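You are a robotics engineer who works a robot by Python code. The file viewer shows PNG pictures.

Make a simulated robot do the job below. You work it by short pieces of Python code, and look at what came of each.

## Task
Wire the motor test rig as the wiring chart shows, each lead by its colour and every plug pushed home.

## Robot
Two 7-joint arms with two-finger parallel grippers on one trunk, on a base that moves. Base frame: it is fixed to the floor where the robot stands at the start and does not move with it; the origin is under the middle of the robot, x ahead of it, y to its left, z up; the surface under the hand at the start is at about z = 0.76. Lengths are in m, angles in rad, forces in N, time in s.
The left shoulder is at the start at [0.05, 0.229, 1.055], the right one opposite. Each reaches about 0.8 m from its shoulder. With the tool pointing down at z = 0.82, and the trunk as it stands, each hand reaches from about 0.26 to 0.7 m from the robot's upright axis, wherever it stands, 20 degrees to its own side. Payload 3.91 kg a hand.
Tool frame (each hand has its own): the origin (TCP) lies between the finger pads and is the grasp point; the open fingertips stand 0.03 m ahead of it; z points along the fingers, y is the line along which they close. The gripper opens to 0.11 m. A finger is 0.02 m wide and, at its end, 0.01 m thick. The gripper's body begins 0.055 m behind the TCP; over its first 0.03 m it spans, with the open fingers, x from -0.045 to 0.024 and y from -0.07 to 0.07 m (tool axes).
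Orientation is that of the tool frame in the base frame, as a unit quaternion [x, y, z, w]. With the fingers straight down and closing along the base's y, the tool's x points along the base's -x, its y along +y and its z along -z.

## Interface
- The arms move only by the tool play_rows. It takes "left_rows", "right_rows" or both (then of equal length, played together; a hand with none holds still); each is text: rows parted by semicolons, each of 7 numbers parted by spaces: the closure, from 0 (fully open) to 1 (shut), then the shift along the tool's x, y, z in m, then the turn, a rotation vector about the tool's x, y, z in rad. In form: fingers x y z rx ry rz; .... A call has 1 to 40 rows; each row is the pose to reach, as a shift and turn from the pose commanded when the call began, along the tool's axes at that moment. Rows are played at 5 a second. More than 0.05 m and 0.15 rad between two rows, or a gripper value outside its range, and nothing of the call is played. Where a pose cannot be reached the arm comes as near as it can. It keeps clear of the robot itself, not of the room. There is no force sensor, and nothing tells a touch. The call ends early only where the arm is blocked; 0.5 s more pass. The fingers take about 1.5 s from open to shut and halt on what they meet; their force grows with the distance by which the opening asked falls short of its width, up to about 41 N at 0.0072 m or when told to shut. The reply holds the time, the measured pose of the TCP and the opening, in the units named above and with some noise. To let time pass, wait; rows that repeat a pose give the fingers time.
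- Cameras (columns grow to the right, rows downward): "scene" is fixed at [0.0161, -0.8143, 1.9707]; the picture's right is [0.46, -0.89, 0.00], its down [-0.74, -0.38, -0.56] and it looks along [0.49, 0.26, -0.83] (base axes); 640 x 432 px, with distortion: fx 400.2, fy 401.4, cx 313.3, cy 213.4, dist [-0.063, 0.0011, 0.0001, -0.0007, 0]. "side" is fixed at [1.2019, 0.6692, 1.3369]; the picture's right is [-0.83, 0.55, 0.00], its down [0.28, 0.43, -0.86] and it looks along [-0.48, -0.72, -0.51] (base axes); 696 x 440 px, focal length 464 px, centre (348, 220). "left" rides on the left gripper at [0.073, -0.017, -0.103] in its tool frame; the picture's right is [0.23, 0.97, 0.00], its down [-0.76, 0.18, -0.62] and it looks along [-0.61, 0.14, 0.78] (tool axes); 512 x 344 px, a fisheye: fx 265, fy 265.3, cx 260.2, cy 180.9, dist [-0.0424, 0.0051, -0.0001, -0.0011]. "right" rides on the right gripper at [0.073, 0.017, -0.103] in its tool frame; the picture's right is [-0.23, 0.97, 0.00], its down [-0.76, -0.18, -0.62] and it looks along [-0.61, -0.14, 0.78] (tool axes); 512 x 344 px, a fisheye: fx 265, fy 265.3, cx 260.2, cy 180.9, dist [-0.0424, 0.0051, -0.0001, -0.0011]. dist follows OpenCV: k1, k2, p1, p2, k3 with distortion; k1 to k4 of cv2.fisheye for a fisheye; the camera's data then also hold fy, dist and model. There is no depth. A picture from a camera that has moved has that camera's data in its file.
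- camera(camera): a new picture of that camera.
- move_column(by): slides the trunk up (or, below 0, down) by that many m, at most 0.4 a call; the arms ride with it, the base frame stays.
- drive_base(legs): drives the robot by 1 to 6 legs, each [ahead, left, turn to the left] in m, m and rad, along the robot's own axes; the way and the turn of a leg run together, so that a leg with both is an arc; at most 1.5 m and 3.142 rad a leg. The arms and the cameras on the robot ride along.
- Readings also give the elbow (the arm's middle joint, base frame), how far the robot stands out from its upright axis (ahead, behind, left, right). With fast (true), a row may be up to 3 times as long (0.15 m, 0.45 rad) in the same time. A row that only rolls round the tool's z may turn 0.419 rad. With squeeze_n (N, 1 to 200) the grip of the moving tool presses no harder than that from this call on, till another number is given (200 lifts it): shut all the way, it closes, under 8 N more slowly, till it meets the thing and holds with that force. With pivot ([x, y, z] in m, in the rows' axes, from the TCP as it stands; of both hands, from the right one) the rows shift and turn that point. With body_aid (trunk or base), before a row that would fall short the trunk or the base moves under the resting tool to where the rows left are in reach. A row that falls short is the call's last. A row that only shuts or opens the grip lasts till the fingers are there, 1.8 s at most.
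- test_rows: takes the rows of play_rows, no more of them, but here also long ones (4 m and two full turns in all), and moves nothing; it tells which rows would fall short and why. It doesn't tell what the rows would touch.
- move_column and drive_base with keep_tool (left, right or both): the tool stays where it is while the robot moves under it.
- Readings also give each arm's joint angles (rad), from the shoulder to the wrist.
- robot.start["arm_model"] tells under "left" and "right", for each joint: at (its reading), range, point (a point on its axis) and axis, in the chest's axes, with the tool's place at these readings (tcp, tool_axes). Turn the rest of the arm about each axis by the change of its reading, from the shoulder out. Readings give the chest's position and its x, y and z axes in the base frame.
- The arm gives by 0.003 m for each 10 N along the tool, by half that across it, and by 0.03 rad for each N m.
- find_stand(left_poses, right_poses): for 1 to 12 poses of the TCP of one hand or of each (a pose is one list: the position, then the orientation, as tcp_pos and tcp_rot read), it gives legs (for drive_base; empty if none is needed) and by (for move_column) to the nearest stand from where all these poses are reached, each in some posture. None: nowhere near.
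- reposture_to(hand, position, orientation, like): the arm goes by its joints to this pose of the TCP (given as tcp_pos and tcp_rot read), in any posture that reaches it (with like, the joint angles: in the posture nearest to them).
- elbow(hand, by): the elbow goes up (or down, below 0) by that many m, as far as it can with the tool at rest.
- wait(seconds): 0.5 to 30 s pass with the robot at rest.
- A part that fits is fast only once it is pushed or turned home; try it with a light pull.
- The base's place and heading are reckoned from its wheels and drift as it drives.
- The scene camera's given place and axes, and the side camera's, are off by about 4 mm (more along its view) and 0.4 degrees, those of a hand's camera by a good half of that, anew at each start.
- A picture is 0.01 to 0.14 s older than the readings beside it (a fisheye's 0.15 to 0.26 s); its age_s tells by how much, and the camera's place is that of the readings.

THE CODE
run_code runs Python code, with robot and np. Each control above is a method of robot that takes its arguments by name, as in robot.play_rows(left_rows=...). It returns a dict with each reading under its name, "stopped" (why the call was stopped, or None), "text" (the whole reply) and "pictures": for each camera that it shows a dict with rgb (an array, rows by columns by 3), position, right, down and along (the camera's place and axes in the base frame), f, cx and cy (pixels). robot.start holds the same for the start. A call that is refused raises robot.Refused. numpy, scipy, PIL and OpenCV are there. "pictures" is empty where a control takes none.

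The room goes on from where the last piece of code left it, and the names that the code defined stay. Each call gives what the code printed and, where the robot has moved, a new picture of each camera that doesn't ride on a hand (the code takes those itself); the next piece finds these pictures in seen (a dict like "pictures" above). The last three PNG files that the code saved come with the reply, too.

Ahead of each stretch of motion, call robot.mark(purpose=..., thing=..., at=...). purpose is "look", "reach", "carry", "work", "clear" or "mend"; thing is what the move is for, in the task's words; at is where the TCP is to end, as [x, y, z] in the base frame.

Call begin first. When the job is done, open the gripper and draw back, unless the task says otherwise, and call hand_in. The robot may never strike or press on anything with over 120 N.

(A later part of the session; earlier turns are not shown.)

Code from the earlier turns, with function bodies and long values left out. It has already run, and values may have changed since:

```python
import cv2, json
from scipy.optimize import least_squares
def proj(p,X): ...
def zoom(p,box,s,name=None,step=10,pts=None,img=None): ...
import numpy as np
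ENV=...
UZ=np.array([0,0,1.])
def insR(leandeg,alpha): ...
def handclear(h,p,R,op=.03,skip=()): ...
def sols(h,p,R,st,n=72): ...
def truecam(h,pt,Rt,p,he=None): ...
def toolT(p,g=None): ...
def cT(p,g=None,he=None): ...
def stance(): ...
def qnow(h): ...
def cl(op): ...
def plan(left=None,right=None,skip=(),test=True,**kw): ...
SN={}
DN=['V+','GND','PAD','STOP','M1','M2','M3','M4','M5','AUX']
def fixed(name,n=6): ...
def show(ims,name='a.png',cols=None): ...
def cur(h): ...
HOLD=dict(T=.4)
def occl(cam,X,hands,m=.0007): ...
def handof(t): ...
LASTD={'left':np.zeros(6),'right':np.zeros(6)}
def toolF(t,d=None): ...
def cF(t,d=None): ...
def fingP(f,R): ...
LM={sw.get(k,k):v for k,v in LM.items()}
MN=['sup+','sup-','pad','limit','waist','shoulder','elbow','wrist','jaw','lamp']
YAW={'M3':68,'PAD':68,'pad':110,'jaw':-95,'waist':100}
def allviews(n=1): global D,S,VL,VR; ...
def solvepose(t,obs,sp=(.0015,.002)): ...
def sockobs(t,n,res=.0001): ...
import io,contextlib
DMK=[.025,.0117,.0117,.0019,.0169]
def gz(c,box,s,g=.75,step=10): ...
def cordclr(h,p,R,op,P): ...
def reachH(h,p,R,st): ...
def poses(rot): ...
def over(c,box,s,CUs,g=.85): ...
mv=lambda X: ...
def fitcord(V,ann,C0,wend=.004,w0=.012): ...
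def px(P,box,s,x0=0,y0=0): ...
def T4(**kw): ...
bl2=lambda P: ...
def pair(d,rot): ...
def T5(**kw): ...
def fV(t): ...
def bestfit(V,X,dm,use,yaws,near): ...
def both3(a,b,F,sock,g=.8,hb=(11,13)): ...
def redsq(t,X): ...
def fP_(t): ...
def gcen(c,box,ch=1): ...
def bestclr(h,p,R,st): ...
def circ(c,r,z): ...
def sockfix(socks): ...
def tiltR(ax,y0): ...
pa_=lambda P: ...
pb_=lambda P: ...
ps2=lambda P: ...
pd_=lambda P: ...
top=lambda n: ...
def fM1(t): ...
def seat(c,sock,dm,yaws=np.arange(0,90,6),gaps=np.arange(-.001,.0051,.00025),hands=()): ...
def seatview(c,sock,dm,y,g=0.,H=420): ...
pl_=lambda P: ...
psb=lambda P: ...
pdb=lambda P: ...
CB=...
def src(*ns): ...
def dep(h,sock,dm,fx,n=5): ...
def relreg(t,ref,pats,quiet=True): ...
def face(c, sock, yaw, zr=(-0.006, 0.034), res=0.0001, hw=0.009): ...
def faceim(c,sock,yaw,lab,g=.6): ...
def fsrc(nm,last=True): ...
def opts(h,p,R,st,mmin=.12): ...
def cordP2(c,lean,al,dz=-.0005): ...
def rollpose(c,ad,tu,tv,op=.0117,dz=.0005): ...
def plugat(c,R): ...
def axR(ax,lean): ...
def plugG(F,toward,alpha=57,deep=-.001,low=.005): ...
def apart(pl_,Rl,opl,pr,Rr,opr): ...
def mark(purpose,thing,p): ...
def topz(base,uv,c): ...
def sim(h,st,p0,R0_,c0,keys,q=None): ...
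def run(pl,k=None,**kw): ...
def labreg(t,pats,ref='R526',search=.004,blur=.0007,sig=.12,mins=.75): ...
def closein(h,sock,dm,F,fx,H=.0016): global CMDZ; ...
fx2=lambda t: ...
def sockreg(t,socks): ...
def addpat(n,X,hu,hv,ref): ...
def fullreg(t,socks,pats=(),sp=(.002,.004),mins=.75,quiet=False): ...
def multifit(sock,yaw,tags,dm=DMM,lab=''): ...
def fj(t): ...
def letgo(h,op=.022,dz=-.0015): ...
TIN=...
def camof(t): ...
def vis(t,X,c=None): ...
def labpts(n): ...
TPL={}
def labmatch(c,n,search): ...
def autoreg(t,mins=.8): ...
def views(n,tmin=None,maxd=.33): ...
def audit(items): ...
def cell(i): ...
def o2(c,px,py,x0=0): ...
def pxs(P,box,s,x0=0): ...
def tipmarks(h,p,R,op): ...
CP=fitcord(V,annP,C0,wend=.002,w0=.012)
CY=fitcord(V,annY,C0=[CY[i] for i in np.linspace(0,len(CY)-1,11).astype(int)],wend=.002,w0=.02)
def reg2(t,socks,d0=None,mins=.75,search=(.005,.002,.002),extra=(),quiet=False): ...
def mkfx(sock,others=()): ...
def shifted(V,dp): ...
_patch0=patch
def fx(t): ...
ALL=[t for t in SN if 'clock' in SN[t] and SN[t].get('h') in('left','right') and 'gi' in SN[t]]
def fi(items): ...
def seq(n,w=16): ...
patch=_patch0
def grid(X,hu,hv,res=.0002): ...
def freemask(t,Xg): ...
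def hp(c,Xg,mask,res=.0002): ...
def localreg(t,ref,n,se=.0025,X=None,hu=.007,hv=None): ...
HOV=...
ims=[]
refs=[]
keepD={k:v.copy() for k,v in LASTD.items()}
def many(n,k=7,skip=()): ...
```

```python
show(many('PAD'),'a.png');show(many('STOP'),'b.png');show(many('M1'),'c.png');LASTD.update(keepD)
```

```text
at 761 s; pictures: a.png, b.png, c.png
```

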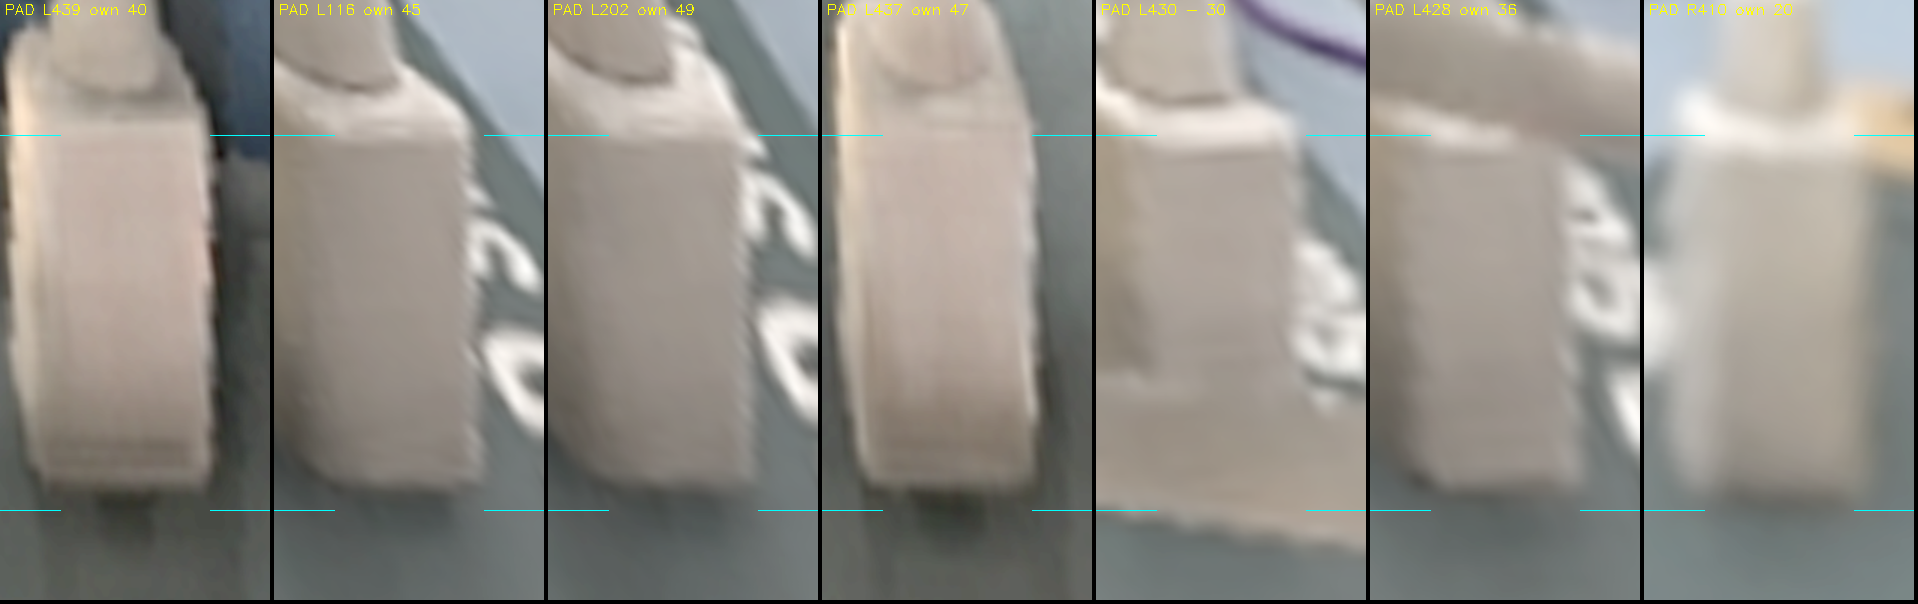

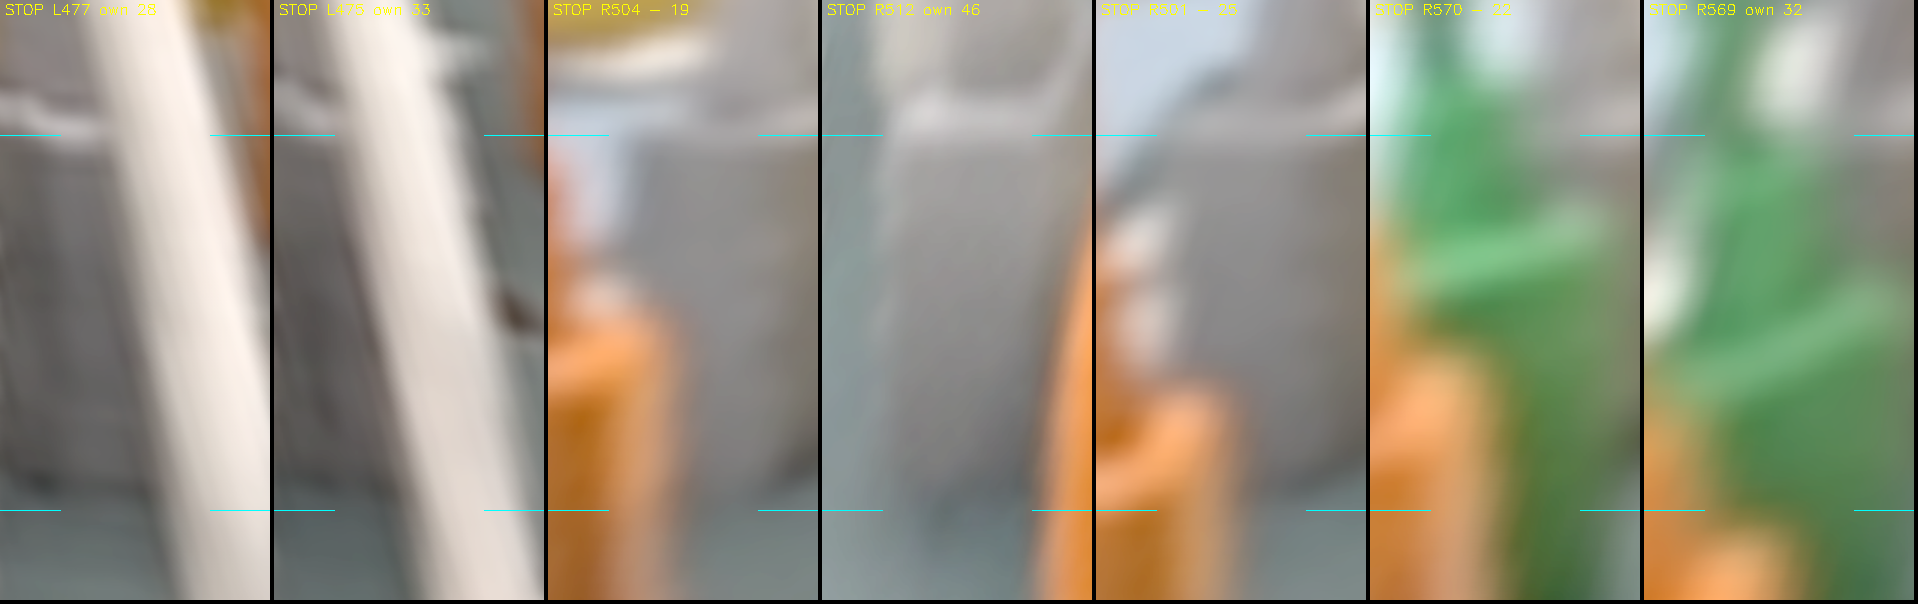

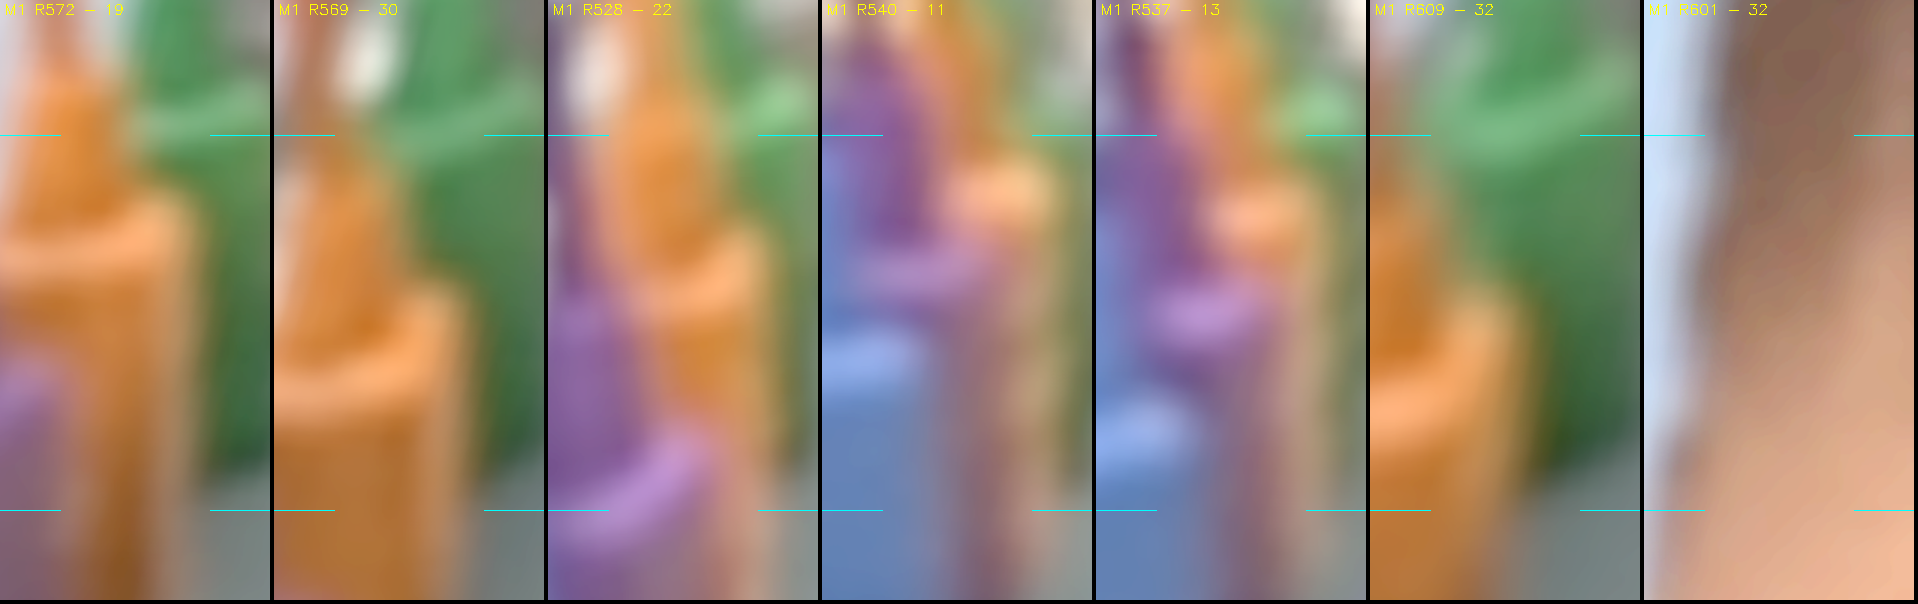

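```python
S=fixed('scene',8);D=fixed('side',8)
V=dict(s=S,d=D,q=cF('R600'),l=cT('L583'),r=cT('R583'))
show([gz(S,(255,125,325,205),8,.8),gz(D,(220,145,300,230),8,.8),gz(V['q'],(155,20,275,160),5,.8)],'a.png')
show([gz(V['l'],(290,80,400,230),4.6,.8),gz(V['r'],(115,0,215,85),8,.8)],'b.png')
```

```text
at 761 s; pictures: a.png, b.png
```

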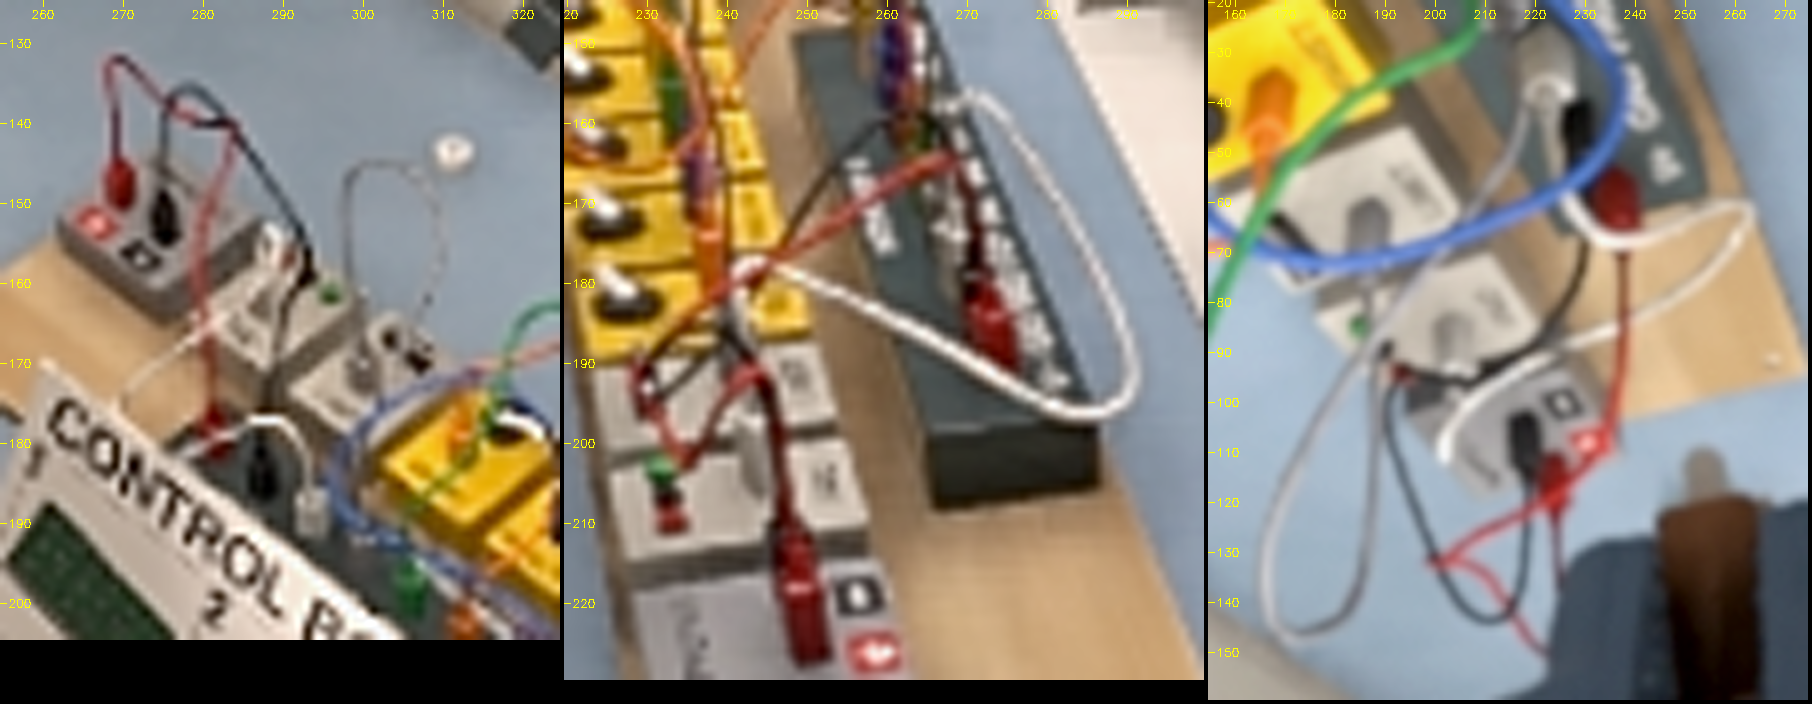

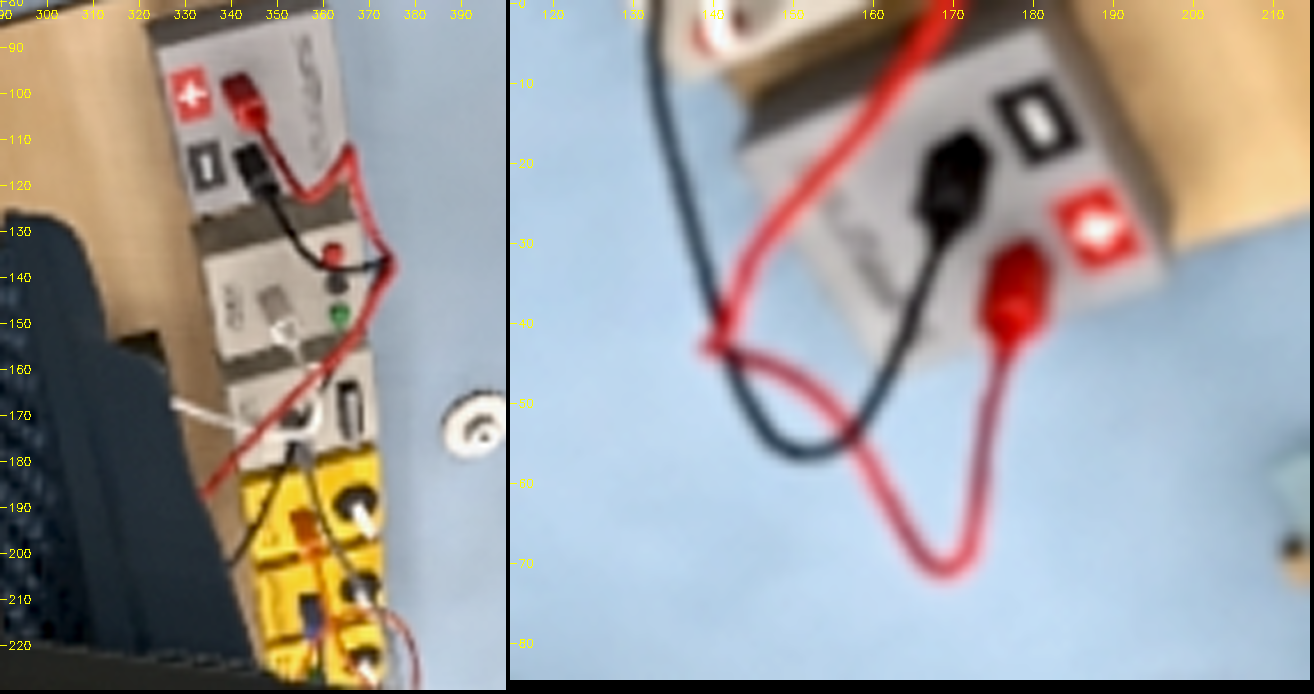

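```python
sb,db,qb,lb,rb=(255,125),(220,145),(155,20),(290,80),(115,0)
annW=dict(s=pxs([(305,460),(270,420),(215,435),(125,395),(190,335),(255,265),(272,235)],sb,8),d=pxs([(945,105),(975,92),(1030,150),(1100,280),(1135,370),(1095,412),(1000,375),(880,310),(755,262),(740,290)],db,8,564),q=pxs([(1548,100),(1570,205),(1615,243),(1690,220),(1748,210),(1690,290),(1580,345),(1470,405),(1445,455)],qb,5,1208))
CW=fitcord(V,annW,[LM['PAD']+[0,0,.036],[.83,-.11,.868],[.815,-.085,.87],[.80,-.05,.84],[.80,-.02,.81],[.83,-.01,.82],[.87,-.005,.85],[.90,-.005,.87],[.912,-.007,.86],LM['pad']+[0,0,.036]],wend=.002,w0=.02)
annR=dict(s=pxs([(115,120),(118,62),(160,100),(200,122),(235,135),(205,220),(203,320),(210,390)],sb,8),d=pxs([(785,500),(765,385),(740,375),(685,462),(640,385),(700,310),(800,240),(900,175),(955,160),(975,230)],db,8,564),q=pxs([(1560,570),(1540,650),(1490,590),(1435,560),(1520,510),(1600,450),(1622,350),(1622,270)],qb,5,1208),l=pxs([(275,160),(310,198),(348,152),(370,220),(392,265),(350,340),(280,415),(205,495)],lb,4.6),r=pxs([(995,400),(975,520),(945,572),(880,470),(790,372),(705,345),(760,240),(860,130),(945,10)],rb,8,510))
CR=fitcord(V,annR,[LM['sup+']+[0,0,.036],[.912,.093,.875],[.925,.10,.895],[.945,.10,.875],[.955,.06,.875],[.955,.03,.87],[.92,.01,.875],[.88,-.02,.885],[.845,-.045,.88],[.835,-.053,.86],LM['V+']+[0,0,.036]],wend=.002,w0=.02)
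for C_ in(CW,CR):
    s=np.r_[0,np.cumsum(np.linalg.norm(np.diff(C_,axis=0),axis=1))]
    print([C_[np.searchsorted(s,a_)].round(3).tolist() for a_ in np.arange(0,s[-1],.03)])
show([over(V['s'],(255,125,325,205),7,{'p':CW,'b':CR}),over(V['d'],(220,145,300,230),7,{'p':CW,'b':CR}),over(V['q'],(155,20,275,160),4.5,{'p':CW,'b':CR})],'a.png')
st=stance()
for ln in(90,98,108):
  for al in(52,57,62):
    R_=insR(ln,al);pt=LM['sup+']+UZ*.0135-R_@np.array([-.0005,0,.0265]);print(ln,al,bestclr('left',pt,R_,st),opts('left',pt,R_,st),handclear('left',pt,R_,.02,skip=('mods',))[:2],round(cordclr('left',pt,R_,.02,CR[25:]),3))
print({k:np.round(v,3).tolist() for k,v in ENV.items()})
```

```text
cost 11.6
cost 15.1
[[0.835, -0.117, 0.839], [0.833, -0.113, 0.869], [0.819, -0.094, 0.873], [0.807, -0.075, 0.851], [0.799, -0.057, 0.831], [0.796, -0.034, 0.811], [0.81, -0.01, 0.811], [0.835, -0.008, 0.826], [0.859, -0.018, 0.841], [0.883, -0.023, 0.857], [0.909, -0.019, 0.87], [0.908, -0.007, 0.842]]
[[0.911, 0.093, 0.838], [0.909, 0.086, 0.869], [0.918, 0.093, 0.893], [0.933, 0.09, 0.869], [0.938, 0.063, 0.861], [0.944, 0.037, 0.872], [0.923, 0.018, 0.877], [0.897, 0.003, 0.884], [0.873, -0.014, 0.891], [0.85, -0.033, 0.889], [0.839, -0.05, 0.87], [0.835, -0.053, 0.84]]
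90 52 None None (np.float64(0.052254417602615025), 'board') 0.021
90 57 None None (np.float64(0.05363241390274594), 'board') 0.017
90 62 None None (np.float64(0.0548433387990684), 'board') 0.014
98 52 None None (np.float64(0.052254417602615025), 'board') 0.022
98 57 None None (np.float64(0.05363241390274594), 'board') 0.018
98 62 None None (np.float64(0.0548433387990684), 'board') 0.014
108 52 None None (np.float64(0.052254417602615025), 'board') 0.023
108 57 None None (np.float64(0.05363241390274594), 'board') 0.018
108 62 None None (np.float64(0.0548433387990684), 'board') 0.015
{'table': [[0.54, -1.25, 0.7], [1.16, 0.75, 0.76]], 'wall': [[1.162, -2.0, 0.0], [1.5, 2.0, 2.5]], 'board': [[0.8, -0.507, 0.7], [0.965, 0.127, 0.773]], 'driver': [[0.805, -0.362, 0.7], [0.866, -0.035, 0.804]], 'mods': [[0.88, -0.495, 0.7], [0.957, 0.115, 0.804]], 'knobs': [[0.925, -0.48, 0.7], [0.957, 0.02, 0.825]], 'tray': [[0.595, -0.0, 0.7], [0.745, 0.175, 0.797]], 'example': [[0.91, 0.44, 0.7], [1.015, 0.74, 0.9]], 'ybase': [[0.712, 0.315, 0.7], [0.792, 0.58, 0.787]], 'post1': [[0.745, 0.332, 0.7], [0.76, 0.35, 0.85]], 'post2': [[0.745, 0.55, 0.7], [0.76, 0.57, 0.85]], 'plate': [[0.84, 0.19, 0.7], [0.905, 0.45, 0.777]], 'rack': [[0.634, 0.53, 0.7], [0.676, 0.72, 0.78]], 'spacers': [[0.582, 0.543, 0.7], [0.606, 0.7, 0.794]], 'bluegear': [[0.93, 0.29, 0.7], [0.99, 0.35, 0.778]], 'wgear': [[1.005, -0.175, 0.7], [1.047, -0.13, 0.78]], 'wsmall': [[1.065, 0.005, 0.7], [1.09, 0.03, 0.772]], 'pil1': [[1.095, -0.405, 0.7], [1.115, -0.382, 0.815]], 'pil2': [[1.025, -0.525, 0.7], [1.045, -0.503, 0.815]], 'ogear': [[1.09, -0.55, 0.7], [1.14, -0.495, 0.78]], 'pink': [[0.57, -0.772, 0.7], [0.828, -0.56, 0.81]], 'pcb': [[0.595, -1.085, 0.7], [0.778, -0.79, 0.795]], 'wallR': [[-1.0, -1.6, 0.0], [1.5, -1.256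, 2.5]], 'signbase': [[0.553, -0.532, 0.7], [0.752, -0.108, 0.764]], 'pegs': [[0.65, 0.548, 0.7], [0.66, 0.72, 0.836]]}
at 761 s; pictures: a.png
```

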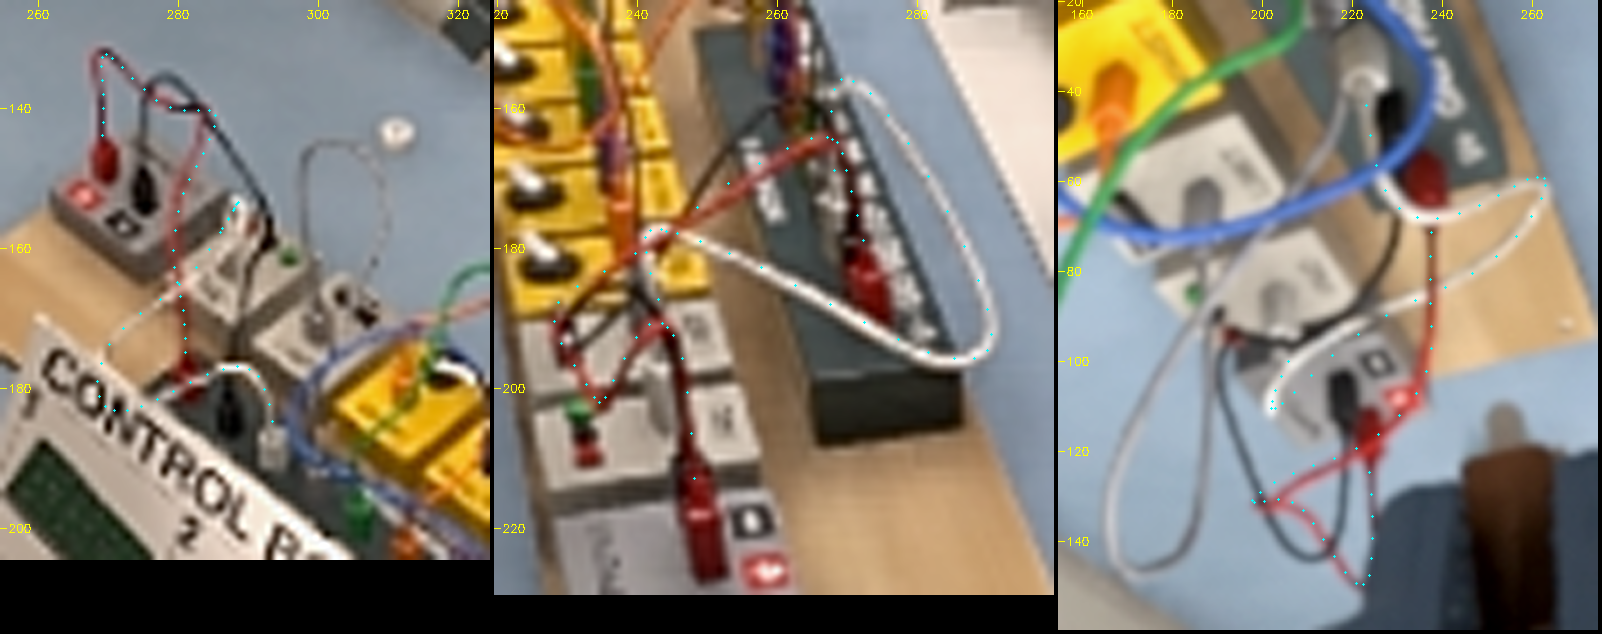

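```python
for ln in(140,170,188):
  for al in(52,57,62,68):
    R_=insR(ln,al);pt=LM['sup+']+UZ*.0135-R_@np.array([-.0005,0,.0265]);Q,m,c=sols('left',pt,R_,st,72)
    print(ln,al,opts('left',pt,R_,st),len(Q),(Q[m.argmax()].round(2).tolist(),round(m.max(),2)) if len(Q) else None,round(cordclr('left',pt,R_,.02,CR[25:]),3))
for sv in(-.15,-.1,-.05,0.):
    R_=insR(98,57);pt=LM['sup+']+UZ*.0135-R_@np.array([-.0005,0,.0265]);print(sv,opts('left',pt,R_,(.348,sv,.08,1.26)))
print(qnow('left').round(2),[j['range'] for j in robot.start['arm_model']['left']['joints']] if 'joints' in robot.start['arm_model']['left'] else robot.start['arm_model']['left'].keys())
fsrc('cT');fsrc('occl')
```

```text
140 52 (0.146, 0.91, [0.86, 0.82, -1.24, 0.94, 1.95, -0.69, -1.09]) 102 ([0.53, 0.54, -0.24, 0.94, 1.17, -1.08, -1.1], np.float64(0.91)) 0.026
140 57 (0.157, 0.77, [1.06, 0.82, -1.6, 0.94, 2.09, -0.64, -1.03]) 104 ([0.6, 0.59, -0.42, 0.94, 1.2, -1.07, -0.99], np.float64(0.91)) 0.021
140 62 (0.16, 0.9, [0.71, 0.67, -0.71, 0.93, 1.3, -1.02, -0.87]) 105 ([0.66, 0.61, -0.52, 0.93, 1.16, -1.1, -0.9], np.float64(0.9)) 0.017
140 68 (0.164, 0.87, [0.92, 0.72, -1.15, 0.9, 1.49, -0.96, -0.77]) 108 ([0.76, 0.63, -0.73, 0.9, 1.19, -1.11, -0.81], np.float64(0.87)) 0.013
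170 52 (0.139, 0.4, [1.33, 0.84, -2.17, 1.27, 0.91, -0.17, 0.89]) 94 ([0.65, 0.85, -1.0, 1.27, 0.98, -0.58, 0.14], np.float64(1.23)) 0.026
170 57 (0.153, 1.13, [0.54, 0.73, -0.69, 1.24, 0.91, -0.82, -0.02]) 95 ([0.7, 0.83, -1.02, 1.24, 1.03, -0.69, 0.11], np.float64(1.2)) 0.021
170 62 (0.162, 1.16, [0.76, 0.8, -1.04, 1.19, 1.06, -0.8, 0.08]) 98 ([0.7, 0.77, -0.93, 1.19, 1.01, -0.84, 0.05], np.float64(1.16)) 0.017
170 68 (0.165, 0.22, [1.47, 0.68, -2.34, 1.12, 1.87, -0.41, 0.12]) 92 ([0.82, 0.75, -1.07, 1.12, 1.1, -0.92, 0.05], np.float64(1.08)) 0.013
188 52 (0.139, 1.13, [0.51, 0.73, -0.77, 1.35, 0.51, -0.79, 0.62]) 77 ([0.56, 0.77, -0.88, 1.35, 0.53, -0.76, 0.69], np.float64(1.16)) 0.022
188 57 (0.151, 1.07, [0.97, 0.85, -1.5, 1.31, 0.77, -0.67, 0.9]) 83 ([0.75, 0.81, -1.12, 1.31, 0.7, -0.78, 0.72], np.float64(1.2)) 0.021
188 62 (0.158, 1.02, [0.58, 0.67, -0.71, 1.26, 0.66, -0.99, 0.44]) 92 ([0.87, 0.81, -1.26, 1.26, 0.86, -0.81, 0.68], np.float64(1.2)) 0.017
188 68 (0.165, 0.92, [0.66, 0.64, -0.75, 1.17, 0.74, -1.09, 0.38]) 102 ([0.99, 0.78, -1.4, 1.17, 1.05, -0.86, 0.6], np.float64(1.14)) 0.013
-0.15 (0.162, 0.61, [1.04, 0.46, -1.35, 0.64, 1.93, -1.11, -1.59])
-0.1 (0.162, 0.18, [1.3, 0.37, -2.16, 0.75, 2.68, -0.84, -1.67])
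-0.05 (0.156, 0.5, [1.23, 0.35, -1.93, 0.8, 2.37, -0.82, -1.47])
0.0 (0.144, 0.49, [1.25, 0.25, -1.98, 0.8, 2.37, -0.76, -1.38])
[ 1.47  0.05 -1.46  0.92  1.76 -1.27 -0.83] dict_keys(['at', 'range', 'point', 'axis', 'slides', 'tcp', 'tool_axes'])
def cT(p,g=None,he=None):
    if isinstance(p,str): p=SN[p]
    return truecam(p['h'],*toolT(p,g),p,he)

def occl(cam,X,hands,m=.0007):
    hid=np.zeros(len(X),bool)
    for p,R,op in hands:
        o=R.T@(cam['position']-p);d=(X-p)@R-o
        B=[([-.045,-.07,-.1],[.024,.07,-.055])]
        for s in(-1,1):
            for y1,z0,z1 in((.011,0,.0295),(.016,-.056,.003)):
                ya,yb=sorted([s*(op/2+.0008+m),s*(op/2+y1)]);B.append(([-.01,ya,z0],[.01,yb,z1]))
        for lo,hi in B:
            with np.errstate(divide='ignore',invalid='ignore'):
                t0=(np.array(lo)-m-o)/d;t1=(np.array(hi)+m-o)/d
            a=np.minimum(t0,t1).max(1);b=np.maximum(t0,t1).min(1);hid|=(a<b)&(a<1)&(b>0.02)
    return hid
at 761 s; pictures: none, as the robot has not moved
```

```python
def segd(A,B,P):
    d=B-A;t=np.clip((P-A)@d/(d@d),0,1);return np.linalg.norm(P-(A+t[:,None]*d),axis=1)
OB=np.vstack([CW,CR,CB,CP]);OPN=.02
def lookscore(f,ln,al,names=('V+','GND','M1','PAD','STOP','M2')):
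    R_=insR(ln,al);p_=fingP(f,R_);c=truecam('left',p_,R_,SN['L611'],None);out={}
    for n in names:
        o=c['position']-LM[n];dist=np.linalg.norm(o);hdir=o*[1,1,0];hdir/=np.linalg.norm(hdir)
        X=np.vstack([LM[n]+hdir*.006+[0,0,.001],LM[n]+hdir*.006+[0,0,.025],TPL[n][0]]);u=proj(c,X)
        ok=((u[:,0]>12)&(u[:,0]<500)&(u[:,1]>5)&(u[:,1]<300)&(np.hypot(u[:,0]-260,u[:,1]-181)<245)).all() and not occl(c,X,[(p_,R_,OPN)],m=.004).any()
        if ok:
            for x in X[:2]:
                if segd(c['position'],x+hdir*.003,OB).min()<.0045: ok=False
                for m_ in DN+MN:
                    if m_!=n and segd(c['position'],x,LM[m_]+UZ*np.array([.004,.012,.022])[:,None]).min()<.009: ok=False
        out[n]=round(float(265/dist*.001*np.hypot(*o[:2])/dist),2) if ok else 0
    return out
res=[]
for ln in(135,150,165,180,190):
  for al in(55,65):
    for u_ in(.76,.785,.81):
      for v_ in(-.03,-.005,.02,.045):
        for z_ in(.845,.87,.895):
            f=np.array([u_,v_,z_]);R_=insR(ln,al);p_=fingP(f,R_)
            if cordclr('left',p_,R_,OPN,OB[::3])<.022: continue
            s=lookscore(f,ln,al,('V+','GND','M1'));res.append((min(s.values()),sum(s.values()),ln,al,u_,v_,z_,s))
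res.sort(key=lambda r:-(r[0]+.1*r[1]))
for r_ in res[:14]:
    f=np.array(r_[4:7]);R_=insR(*r_[2:4]);p_=fingP(f,R_);hc=handclear('left',p_,R_,OPN);o_=opts('left',p_,R_,st);print(r_[2:7],lookscore(f,*r_[2:4]),round(hc[0],3),hc[1],o_ and o_[:2])
```

```text
(190, 55, 0.76, -0.03, 0.87) {'V+': 0.9, 'GND': 0.9, 'M1': 0.85, 'PAD': 0.89, 'STOP': 0.87, 'M2': 0.82} -0.004 sign (0.033, 0.17)
(150, 55, 0.81, 0.045, 0.845) {'V+': 0.98, 'GND': 0.92, 'M1': 0.75, 'PAD': 0, 'STOP': 0.8, 'M2': 0.7} 0.072 tray (0.163, 0.54)
(180, 55, 0.785, -0.005, 0.895) {'V+': 0.81, 'GND': 0.81, 'M1': 0.76, 'PAD': 0.79, 'STOP': 0.78, 'M2': 0.73} 0.033 sign (0.065, 0.42)
(150, 55, 0.81, 0.02, 0.87) {'V+': 0.91, 'GND': 0.87, 'M1': 0.74, 'PAD': 0.83, 'STOP': 0.79, 'M2': 0.7} 0.093 driver (0.139, 0.36)
(135, 55, 0.81, 0.02, 0.87) {'V+': 0.9, 'GND': 0.85, 'M1': 0.71, 'PAD': 0, 'STOP': 0.76, 'M2': 0.67} 0.094 tray (0.165, 0.82)
(135, 55, 0.81, -0.03, 0.895) {'V+': 0.82, 'GND': 0.81, 'M1': 0.72, 'PAD': 0, 'STOP': 0.76, 'M2': 0.69} 0.068 sign (0.12, 0.57)
(150, 55, 0.81, 0.045, 0.87) {'V+': 0.88, 'GND': 0.84, 'M1': 0.71, 'PAD': 0, 'STOP': 0.75, 'M2': 0.66} 0.095 tray (0.164, 0.75)
(150, 65, 0.81, 0.02, 0.87) {'V+': 0.83, 'GND': 0.81, 'M1': 0.71, 'PAD': 0, 'STOP': 0.75, 'M2': 0.68} 0.094 driver (0.126, 0.75)
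(165, 65, 0.81, 0.045, 0.87) {'V+': 0.82, 'GND': 0.81, 'M1': 0.71, 'PAD': 0.78, 'STOP': 0.75, 'M2': 0.68} 0.1 tray (0.128, 0.71)
(135, 55, 0.81, -0.005, 0.895) {'V+': 0.81, 'GND': 0.79, 'M1': 0.7, 'PAD': 0, 'STOP': 0.73, 'M2': 0.66} 0.09 sign (0.144, 0.73)
(180, 65, 0.785, -0.03, 0.895) {'V+': 0.72, 'GND': 0.72, 'M1': 0.71, 'PAD': 0.72, 'STOP': 0.72, 'M2': 0.7} 0.013 sign (0.045, 0.48)
(190, 65, 0.785, -0.005, 0.895) {'V+': 0.72, 'GND': 0.72, 'M1': 0.71, 'PAD': 0.72, 'STOP': 0.72, 'M2': 0} 0.03 sign (0.052, 0.49)
(150, 55, 0.81, 0.02, 0.895) {'V+': 0.8, 'GND': 0.78, 'M1': 0.69, 'PAD': 0.76, 'STOP': 0.73, 'M2': 0.66} 0.099 sign (0.142, 0.65)
(135, 55, 0.81, 0.045, 0.87) {'V+': 0.86, 'GND': 0.82, 'M1': 0.68, 'PAD': 0, 'STOP': 0.72, 'M2': 0.64} 0.094 tray (0.19, 0.3)
at 761 s; pictures: none, as the robot has not moved
```

```python
p,R=cur('right');z=R[:,2];Rr=insR(-100,62)
kr=[dict(p=p-z*.03+UZ*.003,v=.07),dict(p=p-z*.125+UZ*.012,v=.14),dict(p=fingP([.84,-.575,1.05],Rr),R=Rr,v=.14,c=cl(.05)),HOLD]
Rl=insR(152,55);fL=np.array([.81,.025,.866])
kl=[dict(T=.4),dict(p=fingP([.885,-.20,1.06],insR(103,64)),R=insR(103,64),v=.16),dict(p=fingP([.83,-.03,1.02],insR(130,60)),R=insR(130,60),v=.17),dict(p=fingP(fL+[0,.002,.055],insR(149,56)),R=insR(149,56),v=.13),dict(p=fingP(fL,Rl),R=Rl,v=.08),HOLD]
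pl=plan(left=kl,right=kr,test=True,skip=('knobs','mods'))
print([round(float(cordclr('left',p_,R_,.02,np.vstack([OB,CY]))),3) for p_,R_,c_ in pl['left']['tl']])
print(pl['left']['ck']['Q'][::3].round(2))
```

```text
left rows 25 err 0.0001 arm 0.130 sign row 0 hand 0.087 sign row 15 margin 0.45 j2 qend [ 1.03  1.18 -1.62  1.8   1.04 -0.5   0.28]
right rows 25 err 0.0001 arm 0.085 sign row 0 hand 0.047 pink row 0 margin 0.58 j3 qend [ 1.84  1.26 -1.96  1.69  2.06 -1.15 -1.03]
arms apart 0.200 row 1; tips 0.254..0.632 end 0.632
test: every row is in reach
[0.062, 0.062, 0.062, 0.065, 0.076, 0.094, 0.118, 0.142, 0.134, 0.129, 0.13, 0.137, 0.126, 0.114, 0.099, 0.086, 0.074, 0.066, 0.06, 0.057, 0.057, 0.054, 0.054, 0.054, 0.054]
[[ 1.47  0.05 -1.46  0.92  1.76 -1.27 -0.83]
 [ 1.47  0.12 -1.47  1.01  1.75 -1.26 -0.78]
 [ 1.49  0.44 -1.47  1.36  1.73 -1.24 -0.59]
 [ 1.45  0.77 -1.47  1.65  1.67 -1.15 -0.41]
 [ 1.38  1.08 -1.48  1.83  1.6  -1.01 -0.27]
 [ 1.25  1.21 -1.55  1.89  1.41 -0.78 -0.08]
 [ 1.11  1.23 -1.61  1.86  1.18 -0.58  0.16]
 [ 1.04  1.18 -1.62  1.8   1.04 -0.5   0.27]
 [ 1.03  1.18 -1.62  1.8   1.04 -0.5   0.28]]
at 761 s; pictures: scene, side
```

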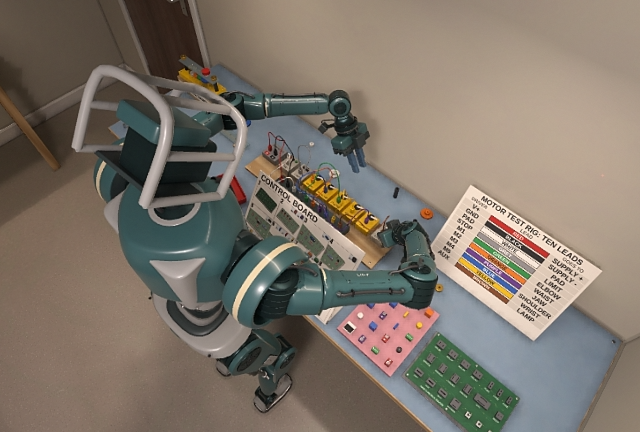

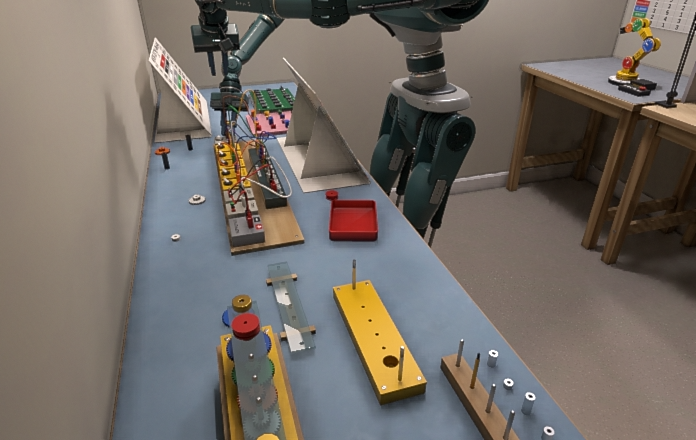

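```python
assert max(pl[x]['ck']['err'] for x in pl)<.002
PURP='mend';THING='red lead, SUPPLY+ plug standing proud'
mark('mend',THING,LM['sup+']+UZ*.035);run(pl)
V=allviews(12);LK=VL;SN[VL]['hands']=SN[VR]['hands']=[handof(VL),handof(VR)]
reg2(LK,[],d0=np.r_[-.002,.002,0,0,0,0],mins=.78)
def own(t,n):
    c=cF(t);Y,sc=labmatch(c,n,.002) if vis(t,labpts(n),c) else (None,0);d0=SN[t]['dp'].copy();d=d0
    if Y is not None and sc>.75:
        u=proj(c,Y);d=least_squares(lambda x:np.r_[(proj(cF(t,x),TPL[n][0])-u)/.15,(x-d0)[:3]/.001,(x-d0)[3:]/.001],d0,x_scale=.001).x
    return faceim(cF(t,d),n,YAW[n],'%s %s %.2f'%(n,t,sc))
show([zoom(SN[LK],(200,0,512,260),4.5,None,20)],'a.png')
show([own(LK,n) for n in('V+','GND','PAD','STOP','M1','M2','M3')],'b.png')
show([own(LK,n) for n in('sup+','sup-','pad','limit','waist','shoulder','M4')],'c.png')
```

```text
left off target [-0.8 -1.1 -0.1] mm [-0.0005  0.0046 -0.0002] q [ 1.01  1.18 -1.59  1.8   1.04 -0.51  0.26] op 0.0205
right off target [ 0.8 -1.7  0.7] mm [-0.0026 -0.001  -0.0023] q [ 1.81  1.26 -1.91  1.68  2.04 -1.16 -1.02] op 0.0497
L617 {'sup+': 0.94, 'sup-': 0.95, 'limit': 0.84, 'GND': 0.8, 'PAD': 0.95, 'STOP': 0.92, 'M1': 0.97, 'M2': 0.95, 'M3': 0.94, 'M4': 0.93} dp [-0.1  2.5  0.2  1.5  1.1 -4.7] res [0.17, 0.2, 0.06, 0.19, 0.13, 0.11, 0.02, 0.15, 0.18, 0.56]
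at 766 s; pictures: scene, side, a.png, b.png, c.png
```

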